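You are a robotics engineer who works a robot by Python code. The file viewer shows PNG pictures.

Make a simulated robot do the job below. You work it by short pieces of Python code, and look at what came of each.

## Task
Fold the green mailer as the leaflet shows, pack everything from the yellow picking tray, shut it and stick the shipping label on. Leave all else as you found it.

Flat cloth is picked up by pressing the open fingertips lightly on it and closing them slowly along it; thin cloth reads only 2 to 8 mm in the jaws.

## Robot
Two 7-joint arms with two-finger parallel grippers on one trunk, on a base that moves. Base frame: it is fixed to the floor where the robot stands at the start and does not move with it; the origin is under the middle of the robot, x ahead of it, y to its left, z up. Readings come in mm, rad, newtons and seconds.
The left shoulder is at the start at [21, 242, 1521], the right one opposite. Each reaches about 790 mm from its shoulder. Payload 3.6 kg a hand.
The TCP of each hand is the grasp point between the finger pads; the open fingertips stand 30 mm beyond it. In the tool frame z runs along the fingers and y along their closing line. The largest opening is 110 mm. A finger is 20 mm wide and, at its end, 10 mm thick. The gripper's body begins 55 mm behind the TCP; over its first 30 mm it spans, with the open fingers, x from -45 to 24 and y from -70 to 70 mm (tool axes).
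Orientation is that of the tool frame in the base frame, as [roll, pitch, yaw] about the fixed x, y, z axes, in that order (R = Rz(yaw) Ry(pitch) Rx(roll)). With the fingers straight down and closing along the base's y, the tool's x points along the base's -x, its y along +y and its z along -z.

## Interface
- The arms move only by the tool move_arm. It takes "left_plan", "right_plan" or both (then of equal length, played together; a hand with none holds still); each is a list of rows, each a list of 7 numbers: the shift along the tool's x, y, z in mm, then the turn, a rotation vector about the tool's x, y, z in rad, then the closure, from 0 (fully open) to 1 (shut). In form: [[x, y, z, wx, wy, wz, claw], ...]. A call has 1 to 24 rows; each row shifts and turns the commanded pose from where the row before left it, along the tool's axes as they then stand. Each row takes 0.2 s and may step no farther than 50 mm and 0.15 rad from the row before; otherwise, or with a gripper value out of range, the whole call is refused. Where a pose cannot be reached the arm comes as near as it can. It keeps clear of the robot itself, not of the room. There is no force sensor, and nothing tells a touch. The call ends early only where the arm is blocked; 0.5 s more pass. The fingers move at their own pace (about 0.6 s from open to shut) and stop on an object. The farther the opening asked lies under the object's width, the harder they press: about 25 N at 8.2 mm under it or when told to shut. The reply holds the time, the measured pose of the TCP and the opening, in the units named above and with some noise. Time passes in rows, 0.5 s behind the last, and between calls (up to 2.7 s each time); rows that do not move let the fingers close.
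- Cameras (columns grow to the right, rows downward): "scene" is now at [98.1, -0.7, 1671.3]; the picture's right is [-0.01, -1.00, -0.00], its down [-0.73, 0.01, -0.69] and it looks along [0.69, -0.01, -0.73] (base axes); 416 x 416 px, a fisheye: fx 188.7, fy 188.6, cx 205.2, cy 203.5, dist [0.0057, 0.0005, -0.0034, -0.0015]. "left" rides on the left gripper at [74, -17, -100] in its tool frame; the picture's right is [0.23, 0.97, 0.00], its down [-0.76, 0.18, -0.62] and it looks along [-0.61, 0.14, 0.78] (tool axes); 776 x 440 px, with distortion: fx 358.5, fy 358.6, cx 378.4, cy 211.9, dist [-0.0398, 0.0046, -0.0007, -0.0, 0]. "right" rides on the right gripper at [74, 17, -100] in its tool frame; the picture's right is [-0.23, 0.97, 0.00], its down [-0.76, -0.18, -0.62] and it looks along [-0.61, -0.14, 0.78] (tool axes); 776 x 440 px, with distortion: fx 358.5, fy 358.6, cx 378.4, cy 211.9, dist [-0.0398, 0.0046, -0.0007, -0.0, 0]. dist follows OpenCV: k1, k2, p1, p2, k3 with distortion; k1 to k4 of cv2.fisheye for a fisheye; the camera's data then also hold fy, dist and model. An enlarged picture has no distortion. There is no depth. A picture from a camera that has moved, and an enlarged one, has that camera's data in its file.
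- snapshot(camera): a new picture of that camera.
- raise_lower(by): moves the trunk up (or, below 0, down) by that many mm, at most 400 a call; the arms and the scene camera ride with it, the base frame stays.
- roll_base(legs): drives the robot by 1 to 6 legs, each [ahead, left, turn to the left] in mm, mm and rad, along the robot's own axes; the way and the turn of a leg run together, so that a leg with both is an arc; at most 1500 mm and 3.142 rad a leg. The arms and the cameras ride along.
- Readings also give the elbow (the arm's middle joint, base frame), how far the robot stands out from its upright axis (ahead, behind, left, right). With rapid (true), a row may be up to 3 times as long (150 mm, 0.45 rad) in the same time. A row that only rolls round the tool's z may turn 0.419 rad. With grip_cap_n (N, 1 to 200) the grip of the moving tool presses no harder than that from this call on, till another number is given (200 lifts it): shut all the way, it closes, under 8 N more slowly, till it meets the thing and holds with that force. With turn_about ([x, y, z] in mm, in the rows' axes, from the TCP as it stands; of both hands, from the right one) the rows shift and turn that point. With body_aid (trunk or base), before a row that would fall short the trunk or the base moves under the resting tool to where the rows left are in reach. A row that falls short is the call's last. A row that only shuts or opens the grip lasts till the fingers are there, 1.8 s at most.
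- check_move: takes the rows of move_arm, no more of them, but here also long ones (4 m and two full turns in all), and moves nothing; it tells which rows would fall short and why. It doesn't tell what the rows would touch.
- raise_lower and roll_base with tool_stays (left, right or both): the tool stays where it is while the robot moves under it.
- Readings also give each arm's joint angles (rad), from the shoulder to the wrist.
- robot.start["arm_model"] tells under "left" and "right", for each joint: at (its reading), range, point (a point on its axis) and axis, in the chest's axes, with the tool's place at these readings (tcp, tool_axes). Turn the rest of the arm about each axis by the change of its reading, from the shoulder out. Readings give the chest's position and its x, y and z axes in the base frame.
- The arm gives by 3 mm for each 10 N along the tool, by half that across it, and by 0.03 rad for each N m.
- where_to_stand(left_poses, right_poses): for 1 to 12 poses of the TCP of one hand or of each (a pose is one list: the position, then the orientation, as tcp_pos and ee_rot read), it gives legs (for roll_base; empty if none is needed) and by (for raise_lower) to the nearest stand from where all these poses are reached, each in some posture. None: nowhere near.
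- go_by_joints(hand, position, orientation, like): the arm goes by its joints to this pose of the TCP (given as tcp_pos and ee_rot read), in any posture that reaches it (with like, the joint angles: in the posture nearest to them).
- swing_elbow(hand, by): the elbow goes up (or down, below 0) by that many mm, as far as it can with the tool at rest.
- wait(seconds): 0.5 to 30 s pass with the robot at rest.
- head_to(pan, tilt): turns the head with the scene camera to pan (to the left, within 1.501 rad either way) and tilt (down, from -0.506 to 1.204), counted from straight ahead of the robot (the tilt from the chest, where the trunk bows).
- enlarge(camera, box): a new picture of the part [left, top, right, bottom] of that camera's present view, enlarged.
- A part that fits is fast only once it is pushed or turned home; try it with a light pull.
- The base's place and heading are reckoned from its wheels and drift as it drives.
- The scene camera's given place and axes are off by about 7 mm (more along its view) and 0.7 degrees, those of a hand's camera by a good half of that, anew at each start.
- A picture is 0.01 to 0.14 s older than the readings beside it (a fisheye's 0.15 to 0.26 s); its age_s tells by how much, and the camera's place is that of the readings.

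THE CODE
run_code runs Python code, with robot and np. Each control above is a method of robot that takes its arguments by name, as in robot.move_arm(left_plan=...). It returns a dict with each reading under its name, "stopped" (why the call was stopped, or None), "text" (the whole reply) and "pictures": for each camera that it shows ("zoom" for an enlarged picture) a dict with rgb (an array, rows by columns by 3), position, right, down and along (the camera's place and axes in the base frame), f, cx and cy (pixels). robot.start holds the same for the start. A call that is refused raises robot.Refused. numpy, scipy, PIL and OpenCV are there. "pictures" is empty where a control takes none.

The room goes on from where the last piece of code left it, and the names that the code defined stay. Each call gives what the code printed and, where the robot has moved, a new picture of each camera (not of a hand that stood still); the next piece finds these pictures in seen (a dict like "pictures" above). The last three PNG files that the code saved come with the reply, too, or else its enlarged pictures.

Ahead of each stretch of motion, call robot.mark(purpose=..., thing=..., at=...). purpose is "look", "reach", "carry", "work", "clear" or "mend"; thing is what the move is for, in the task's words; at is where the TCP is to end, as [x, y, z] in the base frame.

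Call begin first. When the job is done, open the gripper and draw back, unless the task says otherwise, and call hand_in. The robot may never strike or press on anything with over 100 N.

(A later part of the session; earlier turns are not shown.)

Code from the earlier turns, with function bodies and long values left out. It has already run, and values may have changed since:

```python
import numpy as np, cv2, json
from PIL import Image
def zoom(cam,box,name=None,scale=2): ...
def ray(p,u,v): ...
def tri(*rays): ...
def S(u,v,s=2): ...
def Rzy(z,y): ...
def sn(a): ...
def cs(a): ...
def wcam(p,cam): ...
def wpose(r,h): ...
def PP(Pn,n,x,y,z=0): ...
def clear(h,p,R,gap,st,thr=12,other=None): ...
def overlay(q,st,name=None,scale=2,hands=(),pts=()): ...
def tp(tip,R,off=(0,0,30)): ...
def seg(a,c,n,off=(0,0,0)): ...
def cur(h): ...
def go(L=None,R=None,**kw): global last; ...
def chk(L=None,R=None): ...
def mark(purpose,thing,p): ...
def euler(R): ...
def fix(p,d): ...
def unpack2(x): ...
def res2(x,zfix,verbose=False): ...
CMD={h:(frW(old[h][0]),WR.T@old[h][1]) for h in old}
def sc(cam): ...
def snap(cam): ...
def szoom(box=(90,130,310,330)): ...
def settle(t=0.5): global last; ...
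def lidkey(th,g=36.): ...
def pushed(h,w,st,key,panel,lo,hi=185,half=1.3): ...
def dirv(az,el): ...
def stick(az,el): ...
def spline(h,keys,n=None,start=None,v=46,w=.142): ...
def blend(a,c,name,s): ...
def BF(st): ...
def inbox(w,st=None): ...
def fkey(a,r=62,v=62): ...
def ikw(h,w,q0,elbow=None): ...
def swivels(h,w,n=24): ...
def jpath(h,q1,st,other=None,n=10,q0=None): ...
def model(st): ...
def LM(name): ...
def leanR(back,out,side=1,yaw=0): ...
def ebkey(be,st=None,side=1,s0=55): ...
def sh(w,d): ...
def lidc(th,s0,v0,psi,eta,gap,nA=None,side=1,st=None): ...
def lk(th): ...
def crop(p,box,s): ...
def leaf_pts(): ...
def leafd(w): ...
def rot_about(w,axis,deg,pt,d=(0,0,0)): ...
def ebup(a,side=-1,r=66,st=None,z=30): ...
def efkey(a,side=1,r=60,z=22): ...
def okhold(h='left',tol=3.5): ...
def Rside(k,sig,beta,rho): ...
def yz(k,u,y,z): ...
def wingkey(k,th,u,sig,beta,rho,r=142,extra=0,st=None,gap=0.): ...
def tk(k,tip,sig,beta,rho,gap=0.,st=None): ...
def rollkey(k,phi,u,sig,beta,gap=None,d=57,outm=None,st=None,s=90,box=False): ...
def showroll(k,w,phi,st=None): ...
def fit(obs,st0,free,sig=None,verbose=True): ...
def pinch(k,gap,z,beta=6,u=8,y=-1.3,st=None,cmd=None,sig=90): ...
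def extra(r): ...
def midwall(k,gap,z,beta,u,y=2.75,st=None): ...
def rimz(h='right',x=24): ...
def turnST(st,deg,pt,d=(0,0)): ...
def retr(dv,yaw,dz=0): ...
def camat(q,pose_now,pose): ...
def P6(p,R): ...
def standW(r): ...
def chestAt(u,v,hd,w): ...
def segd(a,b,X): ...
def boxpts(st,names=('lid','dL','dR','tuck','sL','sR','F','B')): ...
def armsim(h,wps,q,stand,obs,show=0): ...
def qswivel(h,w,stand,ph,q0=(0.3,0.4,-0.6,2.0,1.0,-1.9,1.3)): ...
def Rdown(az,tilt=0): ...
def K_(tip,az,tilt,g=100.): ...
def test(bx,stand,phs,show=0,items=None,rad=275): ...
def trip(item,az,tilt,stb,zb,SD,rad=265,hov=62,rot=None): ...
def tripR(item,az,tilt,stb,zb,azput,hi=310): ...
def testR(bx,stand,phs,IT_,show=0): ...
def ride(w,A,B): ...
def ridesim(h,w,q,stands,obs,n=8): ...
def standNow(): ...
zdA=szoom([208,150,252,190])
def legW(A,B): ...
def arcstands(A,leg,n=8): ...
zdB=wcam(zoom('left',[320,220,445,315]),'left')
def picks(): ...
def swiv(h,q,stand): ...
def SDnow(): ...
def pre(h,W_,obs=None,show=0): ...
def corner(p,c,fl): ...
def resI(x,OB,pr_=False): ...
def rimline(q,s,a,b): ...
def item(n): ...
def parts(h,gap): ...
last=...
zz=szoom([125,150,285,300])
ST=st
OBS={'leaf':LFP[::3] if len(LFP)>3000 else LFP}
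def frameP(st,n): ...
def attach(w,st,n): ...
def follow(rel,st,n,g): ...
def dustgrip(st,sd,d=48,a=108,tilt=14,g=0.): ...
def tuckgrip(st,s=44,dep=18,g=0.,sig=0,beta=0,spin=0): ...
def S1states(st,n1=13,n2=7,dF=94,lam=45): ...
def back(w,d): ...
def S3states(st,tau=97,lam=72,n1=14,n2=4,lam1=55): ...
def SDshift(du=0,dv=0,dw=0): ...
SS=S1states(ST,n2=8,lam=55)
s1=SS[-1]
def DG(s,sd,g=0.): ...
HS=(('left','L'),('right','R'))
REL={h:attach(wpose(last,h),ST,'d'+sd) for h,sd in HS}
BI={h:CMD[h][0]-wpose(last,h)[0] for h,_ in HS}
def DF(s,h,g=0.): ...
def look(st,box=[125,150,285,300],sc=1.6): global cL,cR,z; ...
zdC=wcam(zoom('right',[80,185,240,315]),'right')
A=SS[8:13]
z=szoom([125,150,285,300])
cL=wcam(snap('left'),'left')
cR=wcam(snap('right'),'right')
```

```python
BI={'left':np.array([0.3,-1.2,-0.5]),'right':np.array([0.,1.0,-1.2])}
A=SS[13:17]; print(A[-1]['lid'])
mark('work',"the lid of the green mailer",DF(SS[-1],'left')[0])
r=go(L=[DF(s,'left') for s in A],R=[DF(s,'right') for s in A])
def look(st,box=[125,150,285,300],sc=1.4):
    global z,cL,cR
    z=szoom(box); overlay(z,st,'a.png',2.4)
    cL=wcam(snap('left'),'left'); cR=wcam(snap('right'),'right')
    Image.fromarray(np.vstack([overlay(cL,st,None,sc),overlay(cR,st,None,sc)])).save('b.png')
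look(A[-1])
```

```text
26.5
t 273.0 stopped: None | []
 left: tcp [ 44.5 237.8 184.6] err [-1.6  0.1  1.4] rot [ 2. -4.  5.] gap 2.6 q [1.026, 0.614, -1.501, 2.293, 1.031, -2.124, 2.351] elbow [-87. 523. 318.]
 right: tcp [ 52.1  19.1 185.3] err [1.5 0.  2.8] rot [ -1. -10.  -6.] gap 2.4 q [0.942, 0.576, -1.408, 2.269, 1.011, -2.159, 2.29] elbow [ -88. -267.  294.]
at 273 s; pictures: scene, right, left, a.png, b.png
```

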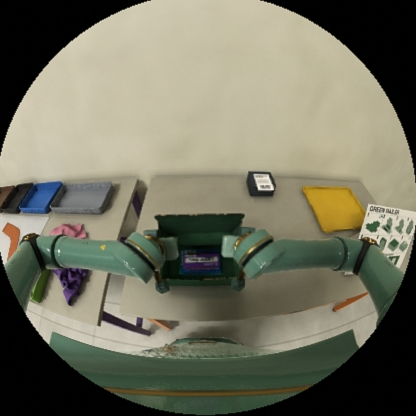

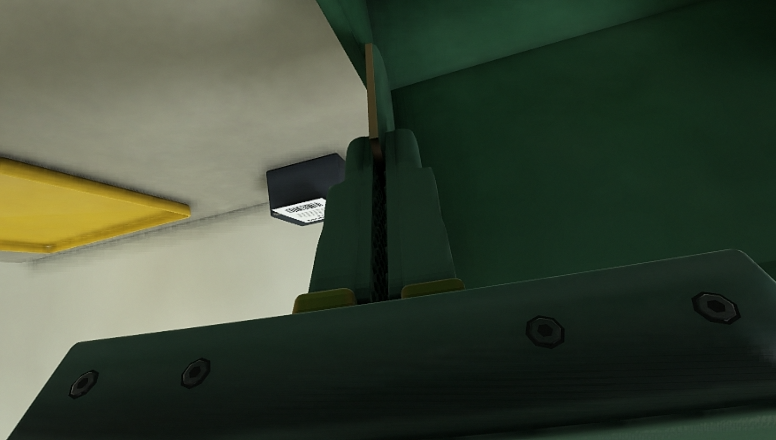

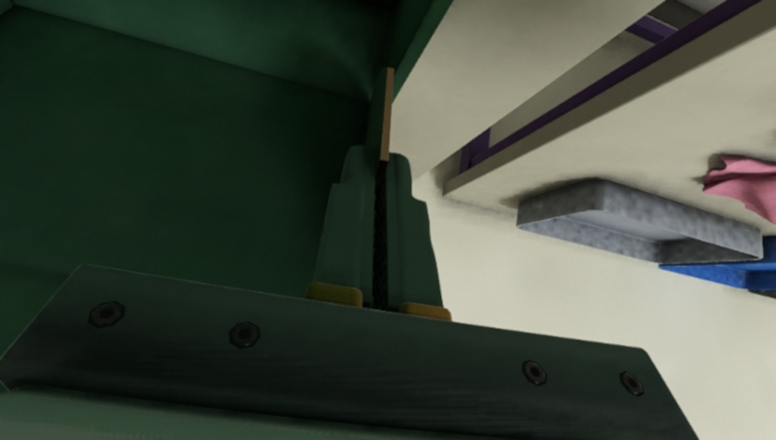

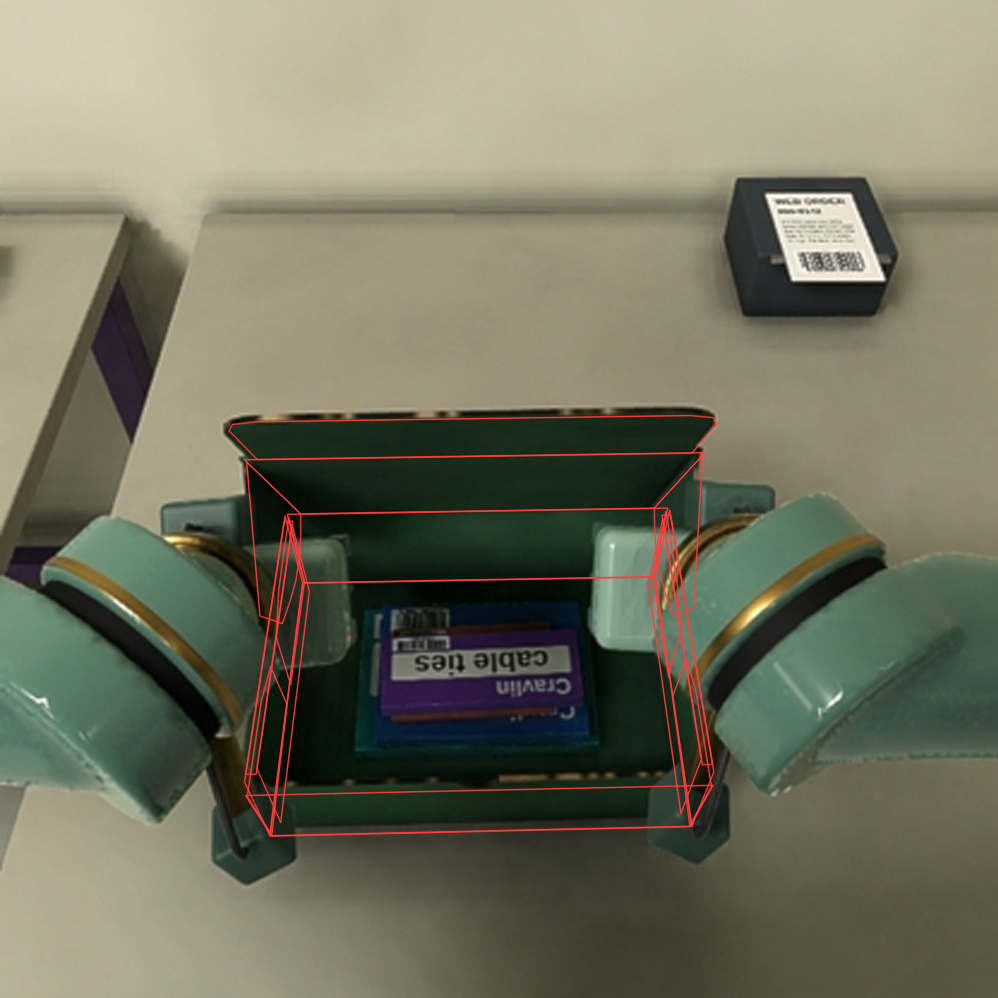

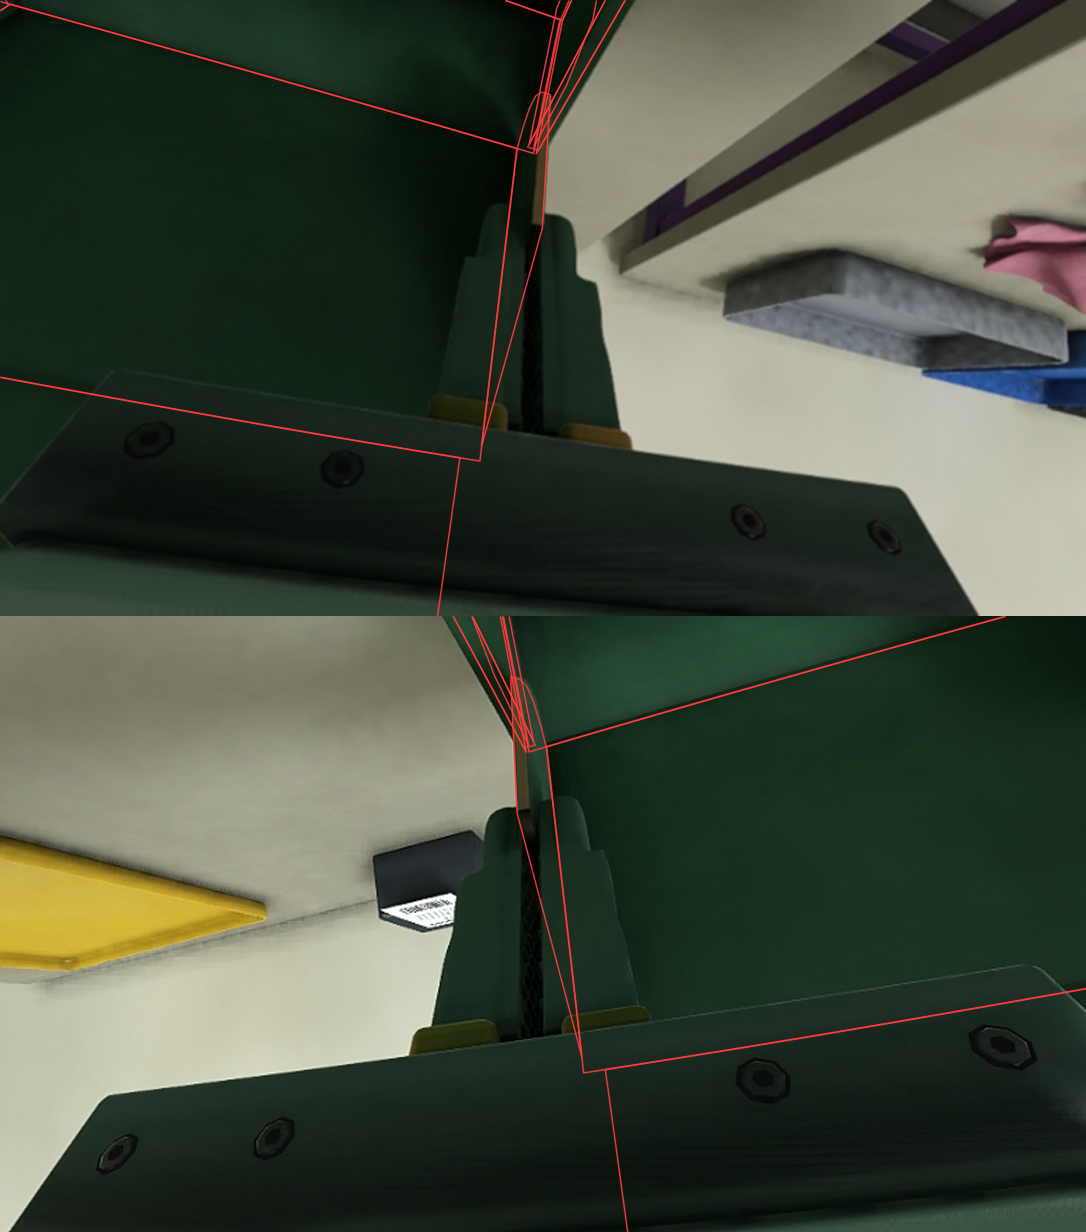

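```python
BI={'left':np.array([0.8,-1.0,-1.2]),'right':np.array([-0.8,0.8,-2.2])}
A=SS[17:]; print(A[-1]['lid'])
r=go(L=[DF(s,'left') for s in A],R=[DF(s,'right') for s in A])
look(A[-1])
```

```text
55.0
t 274.2 stopped: None | []
 left: tcp [ 12.6 238.8 116.2] err [ 0.9  1.4 -1. ] rot [-4. -6.  4.] gap 2.1 q [0.799, 0.574, -1.855, 2.124, 0.113, -2.098, 2.58] elbow [-131.  509.  257.]
 right: tcp [ 15.6  18.6 118.3] err [0.8 0.2 1.2] rot [ 2. -7. -5.] gap 2.1 q [0.766, 0.56, -1.812, 2.114, 0.086, -2.073, 2.525] elbow [-129. -261.  251.]
at 274 s; pictures: scene, right, left, a.png, b.png
```

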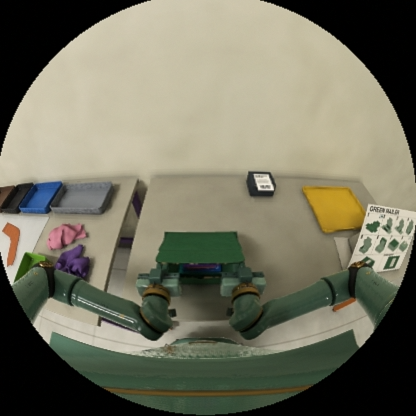

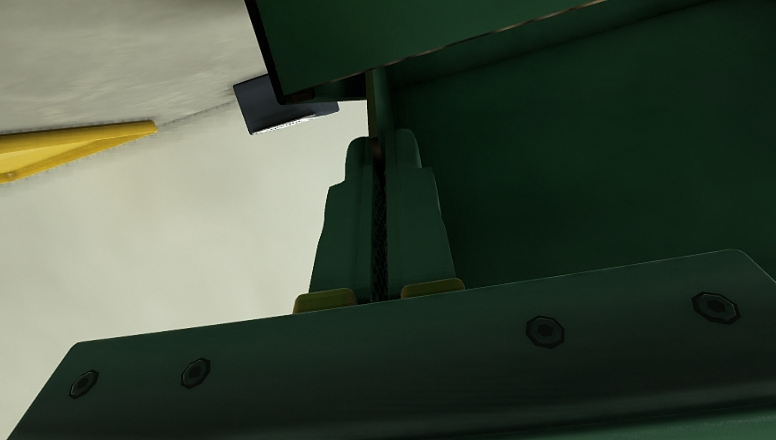

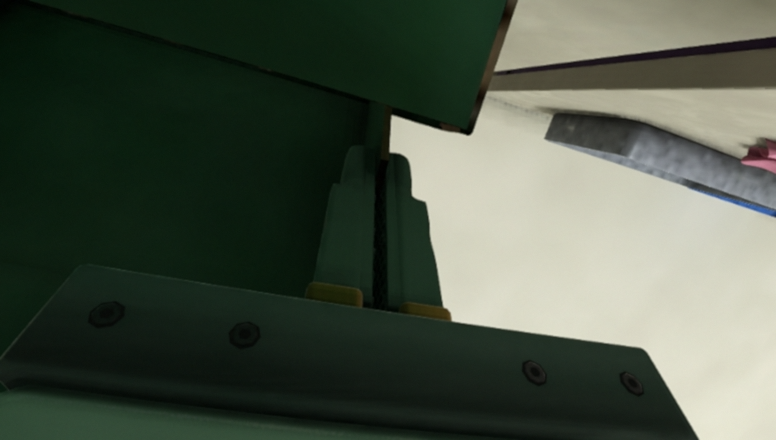

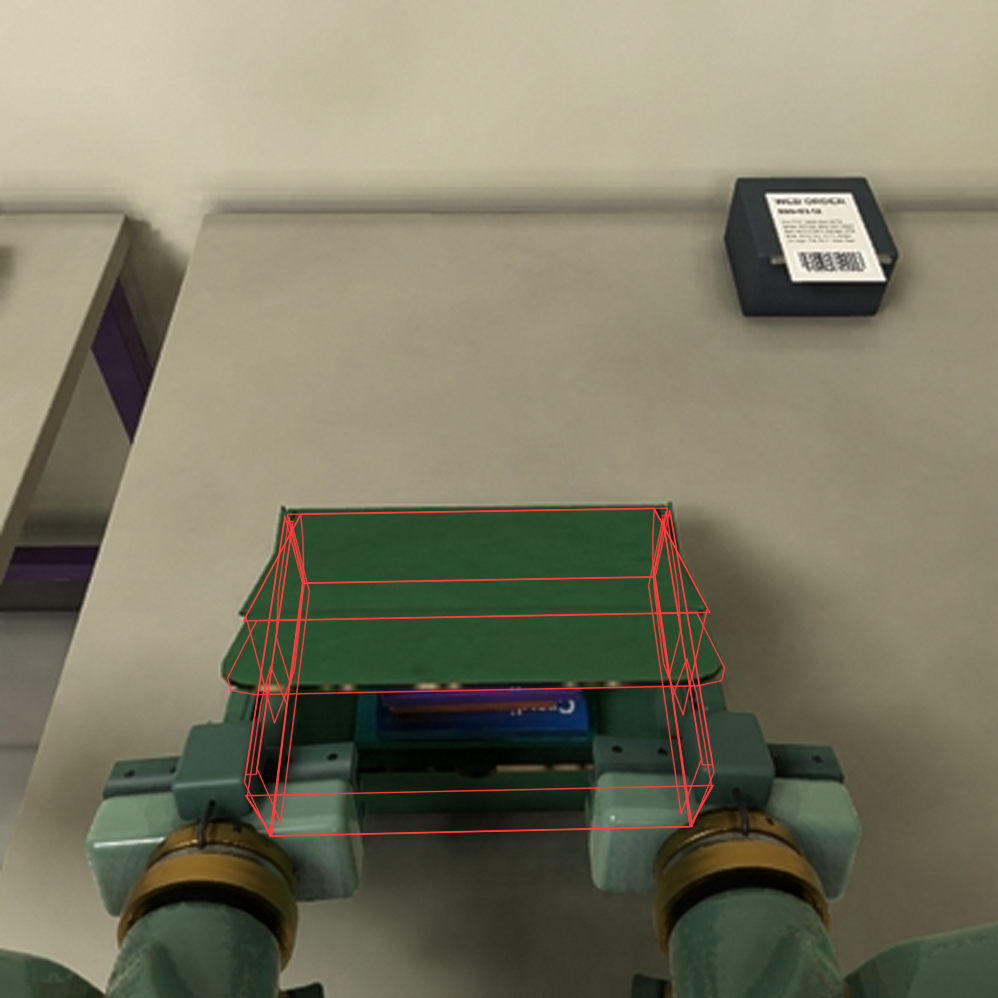

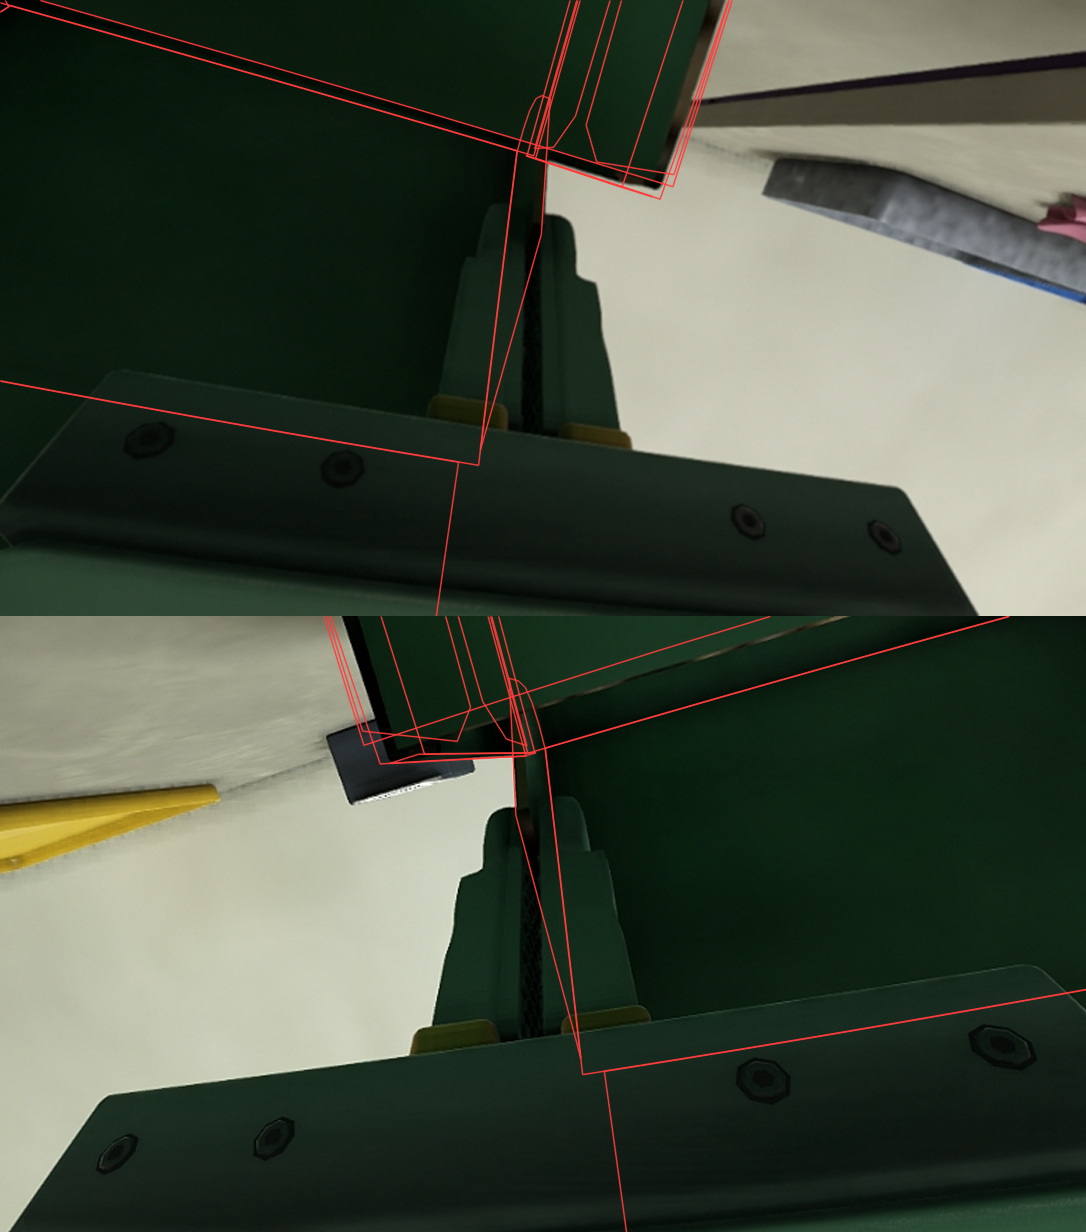

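```python
z2=szoom([150,215,255,300]); overlay(z2,None,'a.png',2.8)
def bright(q,g=.55):
    q=dict(q); q['rgb']=(255*(q['rgb']/255.)**g).astype(np.uint8); return q
Image.fromarray(overlay(bright(z2,.7),None,None,2.8)).save('a.png')
zl=wcam(zoom('left',[300,0,560,170]),'left'); zr=wcam(zoom('right',[200,0,460,170]),'right')
overlay(bright(zl),None,'b.png',1.5); overlay(bright(zr),None,'c.png',1.5)
```

```text
at 274 s; pictures: a.png, b.png, c.png
```

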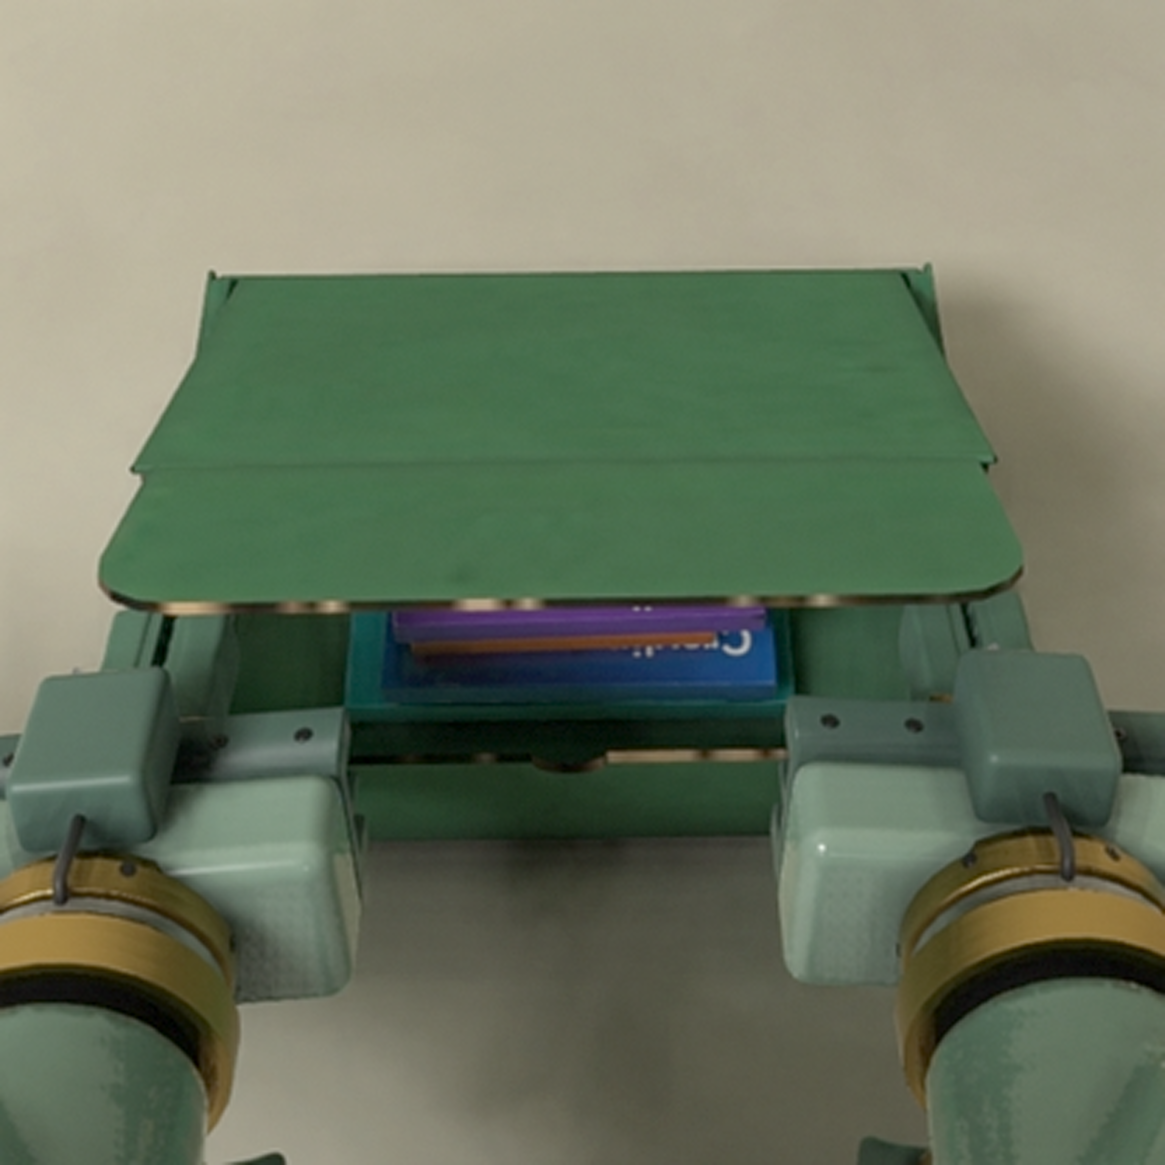

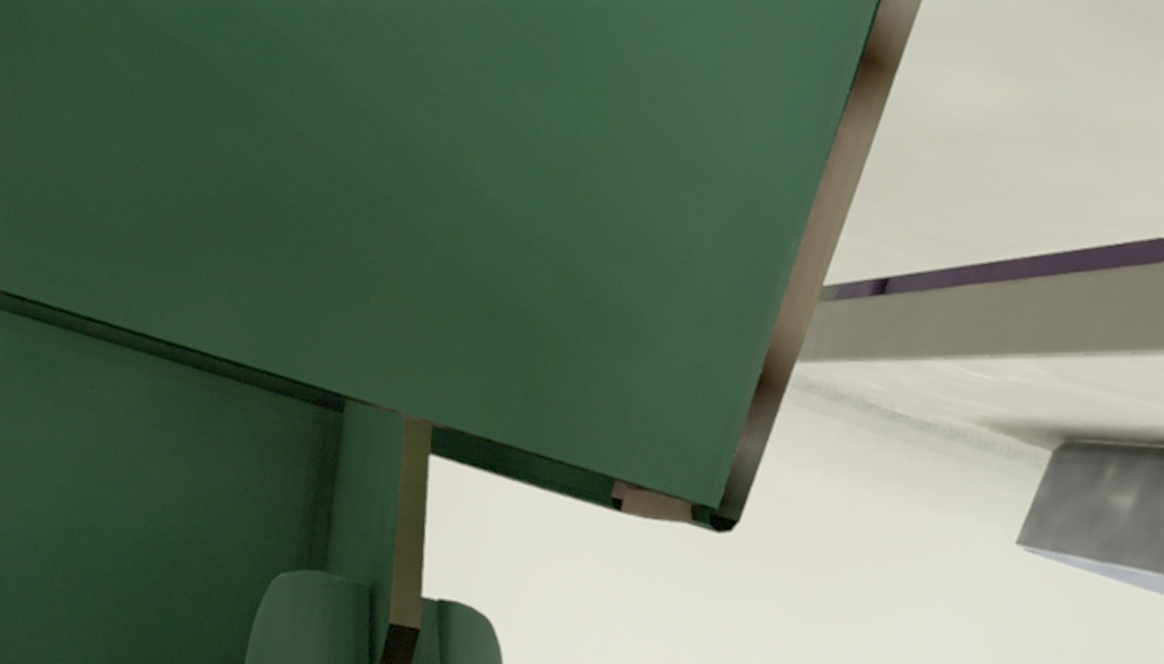

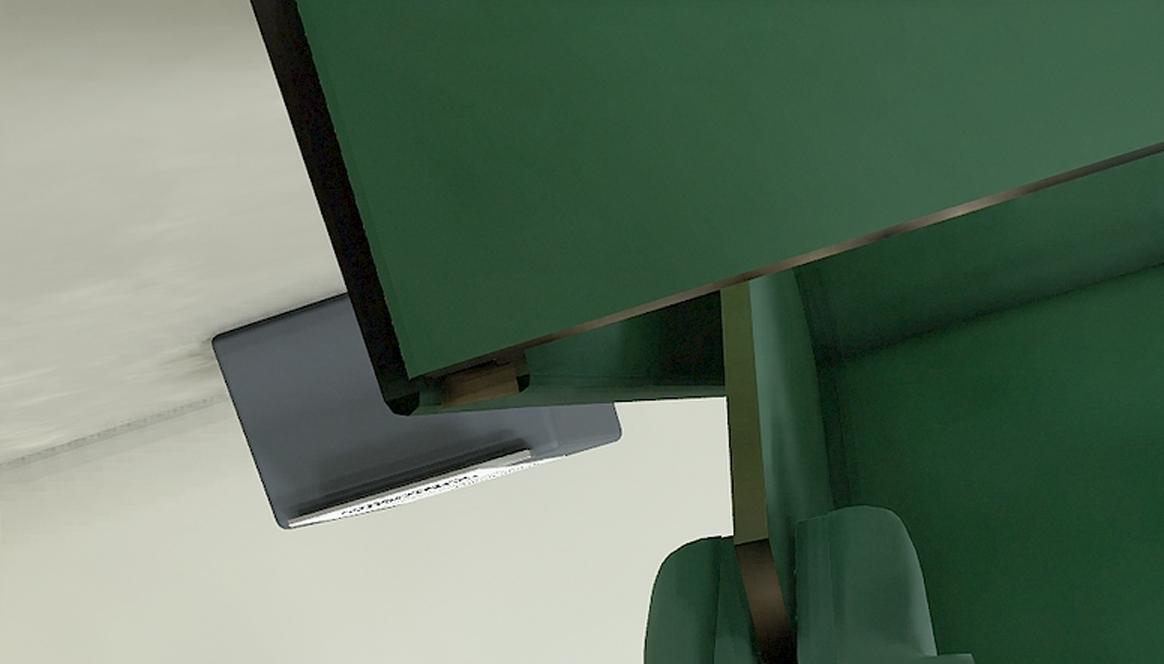

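```python
obs=[(z2,2.8,dict(rimBL=(212,274),rimBR=(927,266),notchL=(238,279),notchR=(901,273),lidCL=(136,470),lidCR=(993,461),tuckCL=(113,597),tuckCR=(1010,583),thumbL=(569,769))),
     (zl,1.5,dict(frontCL=(720,507))),(zr,1.5,dict(frontCR=(408,378)))]
s1f=fit(obs,s1,['u','v','yaw','B','lid','F','tuck','tilt'],sig=dict(F=2,tilt=1))
overlay(bright(z2,.7),s1f,'a.png',2.8)
cor={'zdA':(zdA,2.4,dict(BL=(318,324),BR=(610,318),FR=(684,591),FL=(366,599))),'zdB':(zdB,1.6,dict(FR=(512,412),FL=(925,494),BL=(716,610),BR=(370,546))),
     'zz':(zz,2.4,dict(BL=(766,193),BR=(853,192),FR=(887,281),FL=(793,282))),'zdC':(zdC,1.6,dict(FR=(333,265),FL=(786,321),BL=(817,596),BR=(450,563))),
     'zr':(zr,1.5,dict(FR=(289,523),FL=(498,457)))}
for use in (('zz','zdC'),('zz','zdC','zr'),('zdA','zdB'),tuple(cor)):
    print(use)
    for c_ in('FL','FR','BR','BL'):
        X,e=tri(*[ray(cor[k][0],*S(*cor[k][2][c_],cor[k][1])) for k in use if c_ in cor[k][2]]); print('  ',c_,X.round(1),np.round(e,1))
```

```text
{'u': '76.6+-0.9', 'v': '129.8+-0.4', 'yaw': '0.4+-0.2', 'B': '90.4+-0.8', 'lid': '52.9+-1.1', 'F': '90.4+-1.0', 'tuck': '0.1+-1.1', 'tilt': '-0.0+-0.3'}
   {'rimBL': (1, 0), 'rimBR': (-1, 0), 'notchL': (2, 0), 'notchR': (-2, 0), 'lidCL': (0, 0), 'lidCR': (0, 0), 'tuckCL': (-1, 0), 'tuckCR': (1, 0), 'thumbL': (1, 0)}
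   {'frontCL': (0, 1)}
   {'frontCR': (0, -1)}
('zz', 'zdC')
   FL [ 383.5 -124.5   77. ] [0.3 0.3]
   FR [ 384.8 -200.8   76.3] [0.4 0.4]
   BR [ 508.3 -205.2   72.4] [0.8 0.8]
   BL [ 505.8 -126.8   73.7] [0.1 0.1]
('zz', 'zdC', 'zr')
   FL [ 391.6 -124.7   71.2] [2.7 2.1 4.5]
   FR [ 389.7 -203.2   72.5] [0.6 0.8 0.2]
   BR [ 508.3 -205.2   72.4] [0.8 0.8]
   BL [ 505.8 -126.8   73.7] [0.1 0.1]
('zdA', 'zdB')
   FL [ 389.4 -119.9   76.8] [1.7 1.7]
   FR [ 390.  -195.9   76.7] [1.9 1.9]
   BR [ 502.8 -195.3   78.9] [2.2 2.2]
   BL [ 501.7 -119.4   79.3] [2.2 2.2]
('zdA', 'zdB', 'zz', 'zdC', 'zr')
   FL [ 387.9 -122.1   74.9] [4.  2.9 3.7 3.6 4.8]
   FR [ 385.2 -198.8   76.5] [5.2 3.  2.3 1.5 4.4]
   BR [ 494.4 -197.4   81.7] [4.4 3.2 2.7 3.1]
   BL [ 495.2 -122.    81.1] [4.2 2.8 1.2 3.4]
at 274 s; pictures: a.png
```

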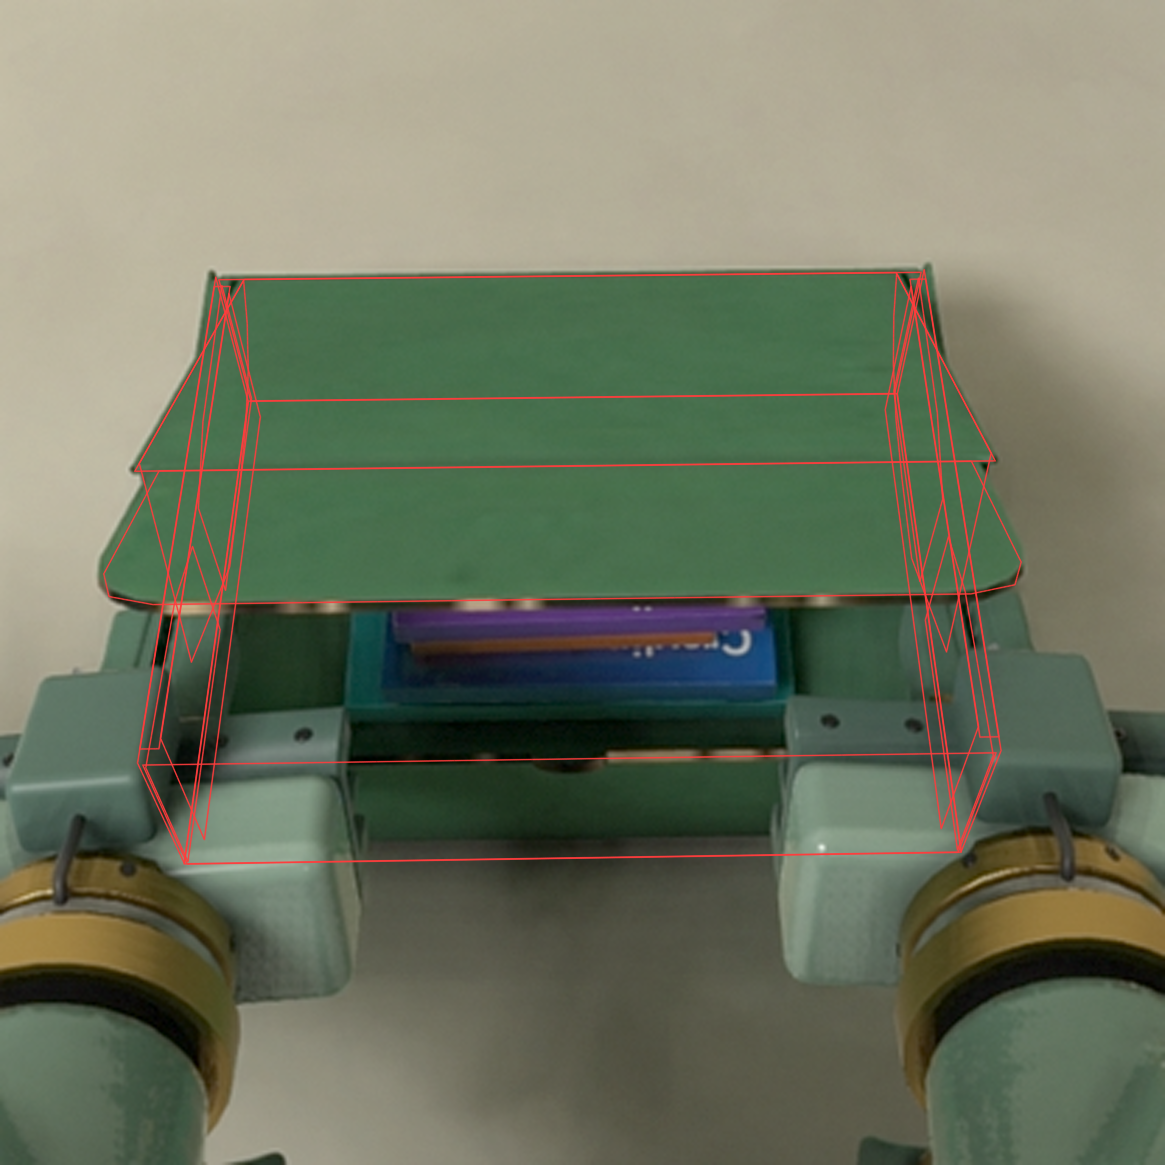

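```python
def crop(q,b,s=8,g=.7):
    im=bright(q,g)['rgb'][b[1]:b[3],b[0]:b[2]]; return cv2.resize(im,None,fx=s,fy=s,interpolation=cv2.INTER_CUBIC)
b=(160,290,240,360)
Image.fromarray(np.hstack([crop(zz,b),crop(z,b)])).save('a.png')
for q in (zz,z):
    pr=q['rgb'][305:356,168:186].astype(float).mean(1)
    print(q['position'].round(1),q['along'].round(4)); print([(305+i,int(p[0]),int(p[1])) for i,p in enumerate(pr)][10:])
```

```text
[-215.2  120.9  618.9] [ 0.7 -0.  -0.7]
[(315, 21, 41), (316, 21, 41), (317, 19, 39), (318, 19, 38), (319, 18, 36), (320, 16, 34), (321, 15, 32), (322, 14, 30), (323, 13, 28), (324, 11, 26), (325, 10, 24), (326, 10, 23), (327, 9, 20), (328, 13, 21), (329, 20, 25), (330, 21, 27), (331, 29, 42), (332, 30, 49), (333, 27, 48), (334, 26, 48), (335, 26, 48), (336, 26, 48), (337, 26, 48), (338, 26, 48), (339, 26, 48), (340, 25, 47), (341, 25, 46), (342, 24, 45), (343, 23, 43), (344, 23, 42), (345, 22, 39), (346, 20, 33), (347, 31, 38), (348, 63, 65), (349, 64, 63), (350, 65, 63), (351, 67, 66), (352, 71, 70), (353, 71, 69), (354, 73, 71), (355, 75, 73)]
[-215.5  121.3  619.5] [ 0.7 -0.  -0.7]
[(315, 1, 6), (316, 1, 6), (317, 1, 6), (318, 1, 6), (319, 3, 6), (320, 3, 4), (321, 5, 11), (322, 16, 27), (323, 14, 27), (324, 13, 27), (325, 13, 26), (326, 12, 26), (327, 12, 26), (328, 13, 27), (329, 14, 28), (330, 14, 28), (331, 14, 29), (332, 14, 29), (333, 14, 29), (334, 14, 28), (335, 14, 27), (336, 12, 25), (337, 12, 22), (338, 13, 20), (339, 26, 29), (340, 28, 29), (341, 31, 31), (342, 33, 34), (343, 34, 34), (344, 33, 33), (345, 34, 34), (346, 34, 35), (347, 38, 39), (348, 41, 42), (349, 42, 43), (350, 44, 45), (351, 46, 48), (352, 48, 49), (353, 49, 50), (354, 49, 50), (355, 49, 50)]
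at 274 s; pictures: a.png
```

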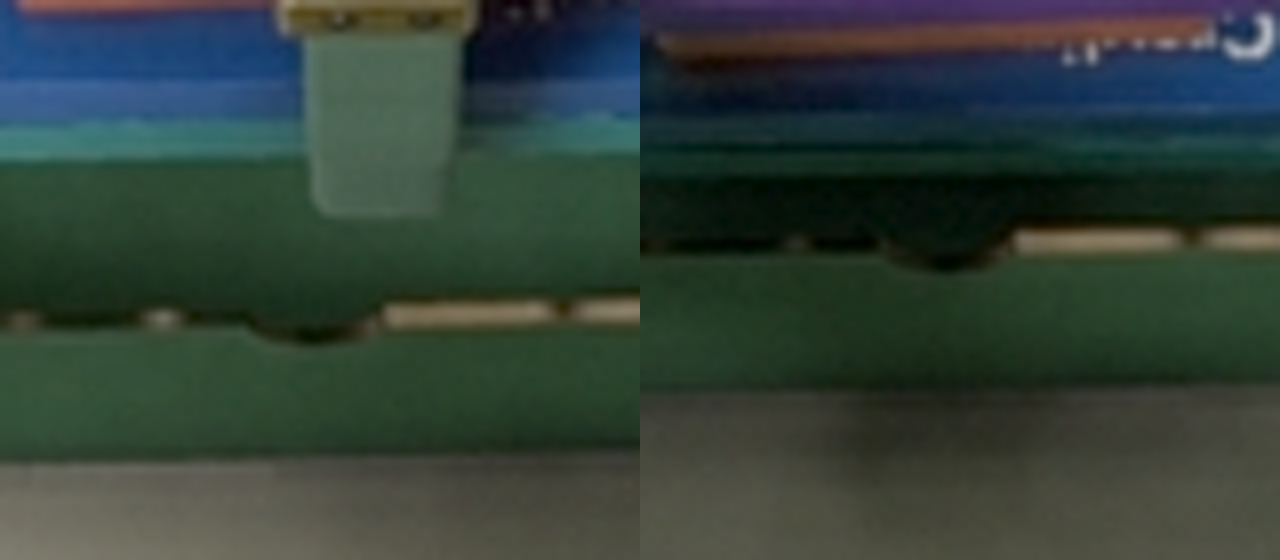

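```python
ob2=[(z2,2.8,{k:v for k,v in obs[0][2].items() if not k.startswith('rim')})]+obs[1:]
SL=fit(ob2,dict(s1,F=85.9,u=84,B=96,lid=48),['u','v','yaw','B','lid','tuck'],sig=dict(tuck=1))
for h,sd in HS: print(h,attach(wpose(last,h),SL,'d'+sd)[0].round(1),REL[h][0].round(1))
def lam(s): return s['B']-90+s['lid']
def withlam(s,l,t=None):
    s=dict(s); s['lid']=l-(s['B']-90)
    if t is not None: s['tuck']=t
    return s
print(lam(SL))
def vgrip(st,s=45,extra=0.,v=0.,lean=0.):
    "left fingertips on the lid and on the tuck, s from their crease"
    o,Rt=frameP(st,'tuck'); _,Rl=frameP(st,'lid')
    a=o-Rl[:,0]*s-Rl[:,2]*1.3; b=o+Rt[:,0]*s-Rt[:,2]*1.3
    y=(a-b)/np.linalg.norm(a-b); X=Rt[:,1]*np.sign(Rt[1,1]); zt=np.cross(X,y); R=Rzy(zt*cs(lean)-X*sn(lean),y)
    return (*tp((a+b)/2+X*v,R),np.linalg.norm(a-b)+extra)
eR=(*CMD['right'],20.); eL=cur('left')
tg=tuckgrip(SL,s=48,g=26.); k1=back(eR,35); k3=back(tg,34)
mid=(np.array([-28,-58,158.]),seg(k1,k3,20)[8][1],26.)
W2=spline('right',[k1,mid,k3],start=eR)
def roll(st,l1,t1,n): return [withlam(st,lam(st)+(l1-lam(st))*i/n,st['tuck']+(t1-st['tuck'])*i/n) for i in range(1,n+1)]
S3=roll(SL,54,94,13); sV=S3[-1]
Q,wr=armsim('right',W2+[tg]+[tuckgrip(s,s=48) for s in S3],np.array(last['right_joint angles']),SDnow(),{'leaf':OBS['leaf']},0); print(len(W2),wr,[round(float(t),2) for t in Q[len(W2)]],[round(float(t),2) for t in Q[-1]])
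print([clear('right',*w,SL,thr=14,other=('left',*eL)) for w in W2])
print(clear('right',*tuckgrip(sV,s=48,g=2.6),sV,thr=14))
for l,t in((54,94),(58,105),(64,105),(68,105),(70,105)):
    s=withlam(SL,l,t); w=vgrip(s); Pn=model(s)
    print(l,t,w[0].round(),w[1][:,2].round(2),w[1][:,0].round(2),round(w[2],1),'tip',PP(Pn,'tuck',72,0).round(1),'wall',PP(Pn,'F',79.5,0).round(1),clear('left',*w,s,thr=14,other=('right',*tuckgrip(sV,s=48))))
chk(R=[eR]+W2+[tg]+[tuckgrip(s,s=48) for s in S3])
```

```text
{'u': '82.8+-0.8', 'v': '129.8+-0.4', 'yaw': '0.3+-0.2', 'B': '94.7+-0.8', 'lid': '48.6+-1.0', 'tuck': '0.0+-0.7'}
   {'notchL': (2, 0), 'notchR': (-2, 0), 'lidCL': (0, 0), 'lidCR': (0, 0), 'tuckCL': (-1, 0), 'tuckCR': (1, 0), 'thumbL': (1, 0)}
   {'frontCL': (0, 0)}
   {'frontCR': (0, -1)}
left [  60.9 -138.2    0.7] [  58.  -138.9    0. ]
right [ 58.1 138.1  -0.5] [ 56.2 138.    0. ]
53.291135191273455
15 {'miss': (0, 28), 'q6': (23, 0), 'lim': (0, 5), 'reach': (140, 28), 'arm/leaf': (195, 28), 'hand/leaf': (194, 13)} [1.6, 0.82, -2.51, 1.86, -2.09, -1.09, 2.73] [1.24, 0.8, -2.2, 1.58, -2.31, -1.13, 1.22]
['', '', '', '', '', '', '', '', '', '', '', '', '', '', '']
tip+/tuck:1 tip-/tuck:1 tip+/dR:5 fin+/dR:7 fin+/tuck:11 fin-/tuck:11
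54 94 [ 32. 130. 174.] [ 0.2  0.  -1. ] [-0.  1. -0.] 63.3 tip [ -6.5 129.3 114.6] wall [ -7.1 129.3  80.8] tip-/tuck:2 tip+/lid:2
58 105 [ 27. 129. 162.] [ 0.3  0.  -0.9] [-0.  1. -0.] 56.9 tip [  4.4 129.4  97.6] wall [ -7.1 129.3  80.8] tip-/tuck:2 tip+/lid:2
64 105 [ 20. 129. 148.] [ 0.5  0.  -0.9] [-0.  1.  0.] 56.9 tip [  3.7 129.3  81.3] wall [ -7.1 129.3  80.8] tip-/tuck:2 tip+/lid:2
68 105 [ 15. 129. 138.] [ 0.5  0.  -0.9] [-0.  1. -0.] 56.9 tip [  4.1 129.3  70.3] wall [ -7.1 129.3  80.8] tip-/tuck:2 tip+/lid:2 tip-/F:12
70 105 [ 14. 129. 132.] [ 0.5  0.  -0.8] [-0.  1.  0.] 56.9 tip [  4.6 129.4  64.9] wall [ -7.1 129.3  80.8] tip-/tuck:2 tip+/lid:2 tip-/F:7
30 rows: every row is in reach
at 274 s; pictures: scene
```

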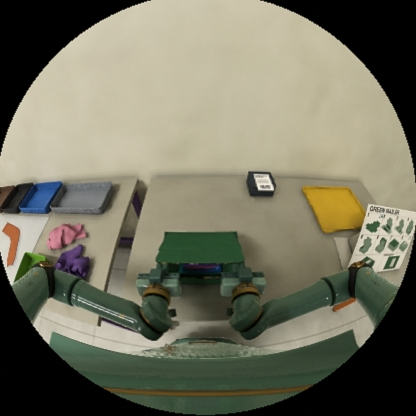

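```python
mark('reach',"the lid's tuck flap of the green mailer",tg[0])
r=go(R=[eR]+W2)
z=szoom([125,150,285,300]); overlay(z,SL,'a.png',2.4)
cR=wcam(snap('right'),'right'); overlay(bright(cR,.75),SL,'b.png',1.6)
```

```text
t 278.3 stopped: None | []
 left: tcp [ 12.1 236.5 117.4] err [ 0.4 -0.9  0.2] rot [-2.  1.  1.] gap 2.1 q [0.82, 0.572, -1.871, 2.133, 0.134, -2.105, 2.588] elbow [-130.  509.  263.]
 right: tcp [ -4.6 -24.1 204.3] err [ 0.2  0.6 -1.6] rot [-6. -2.  0.] gap 25.4 q [1.518, 0.983, -2.363, 1.841, -2.334, -1.08, 2.909] elbow [-114. -367.  428.]
at 278 s; pictures: scene, right, a.png, b.png
```

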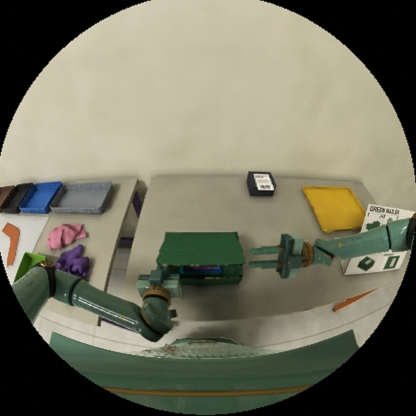

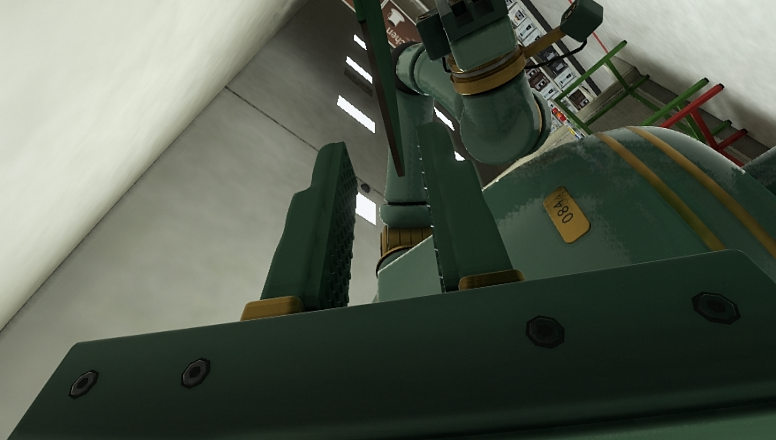

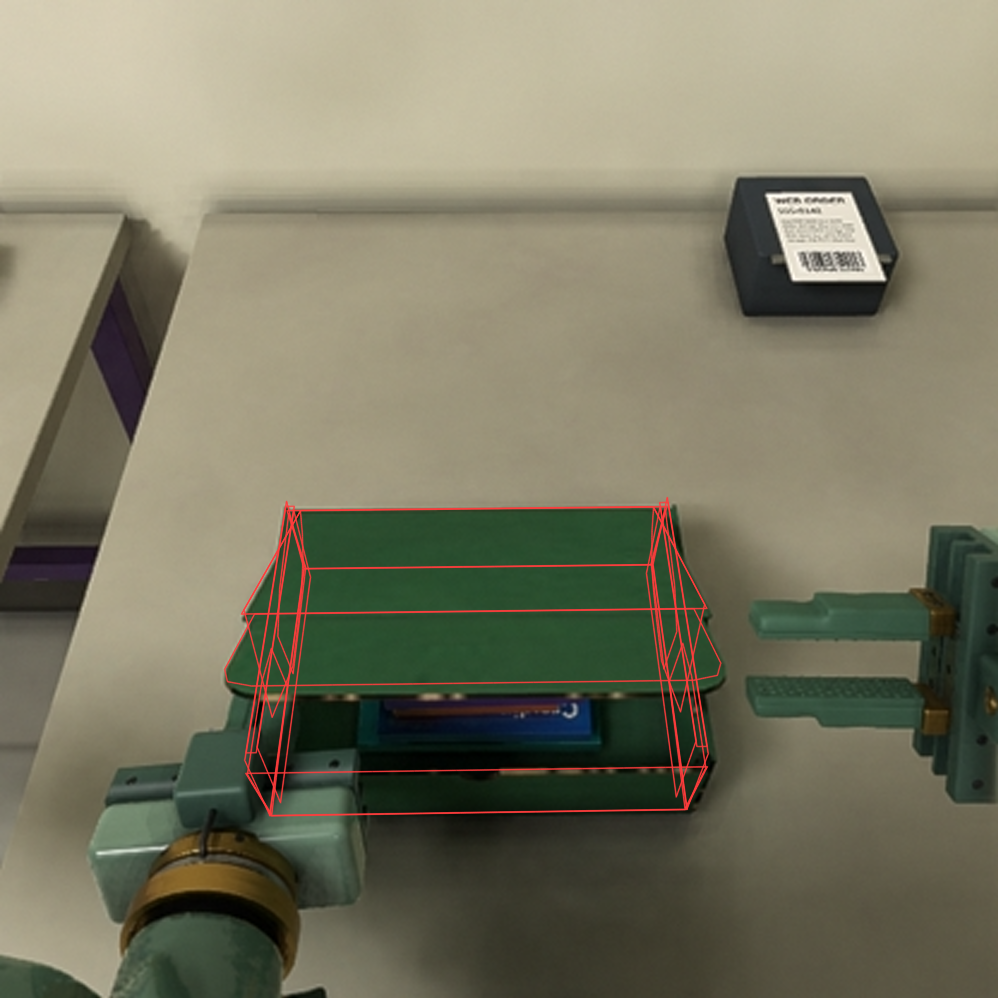

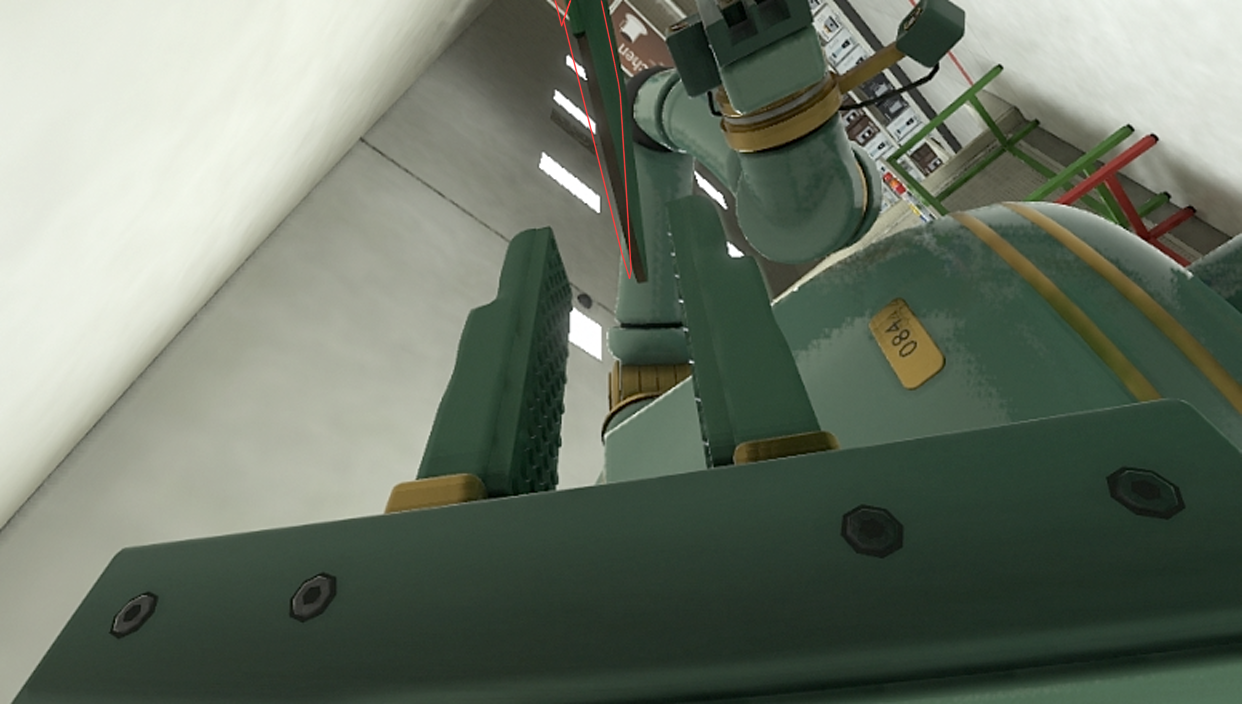

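```python
z2=szoom([150,215,255,300]); overlay(bright(z2,.7),None,'a.png',2.8)
zr=wcam(zoom('right',[280,0,480,200]),'right'); Pn=model(SL)
overlay(bright(zr,.6),None,'b.png',1.6,pts=[PP(Pn,'tuck',0,y) for y in(-108,)]+[PP(Pn,'tuck',57,-108),PP(Pn,'tuck',68,-104),PP(Pn,'tuck',72,-93),PP(Pn,'lid',159,-114.4)]); print(PP(Pn,'tuck',0,-108))
```

```text
[ 33.5  21.5 177.3]
at 278 s; pictures: a.png, b.png
```

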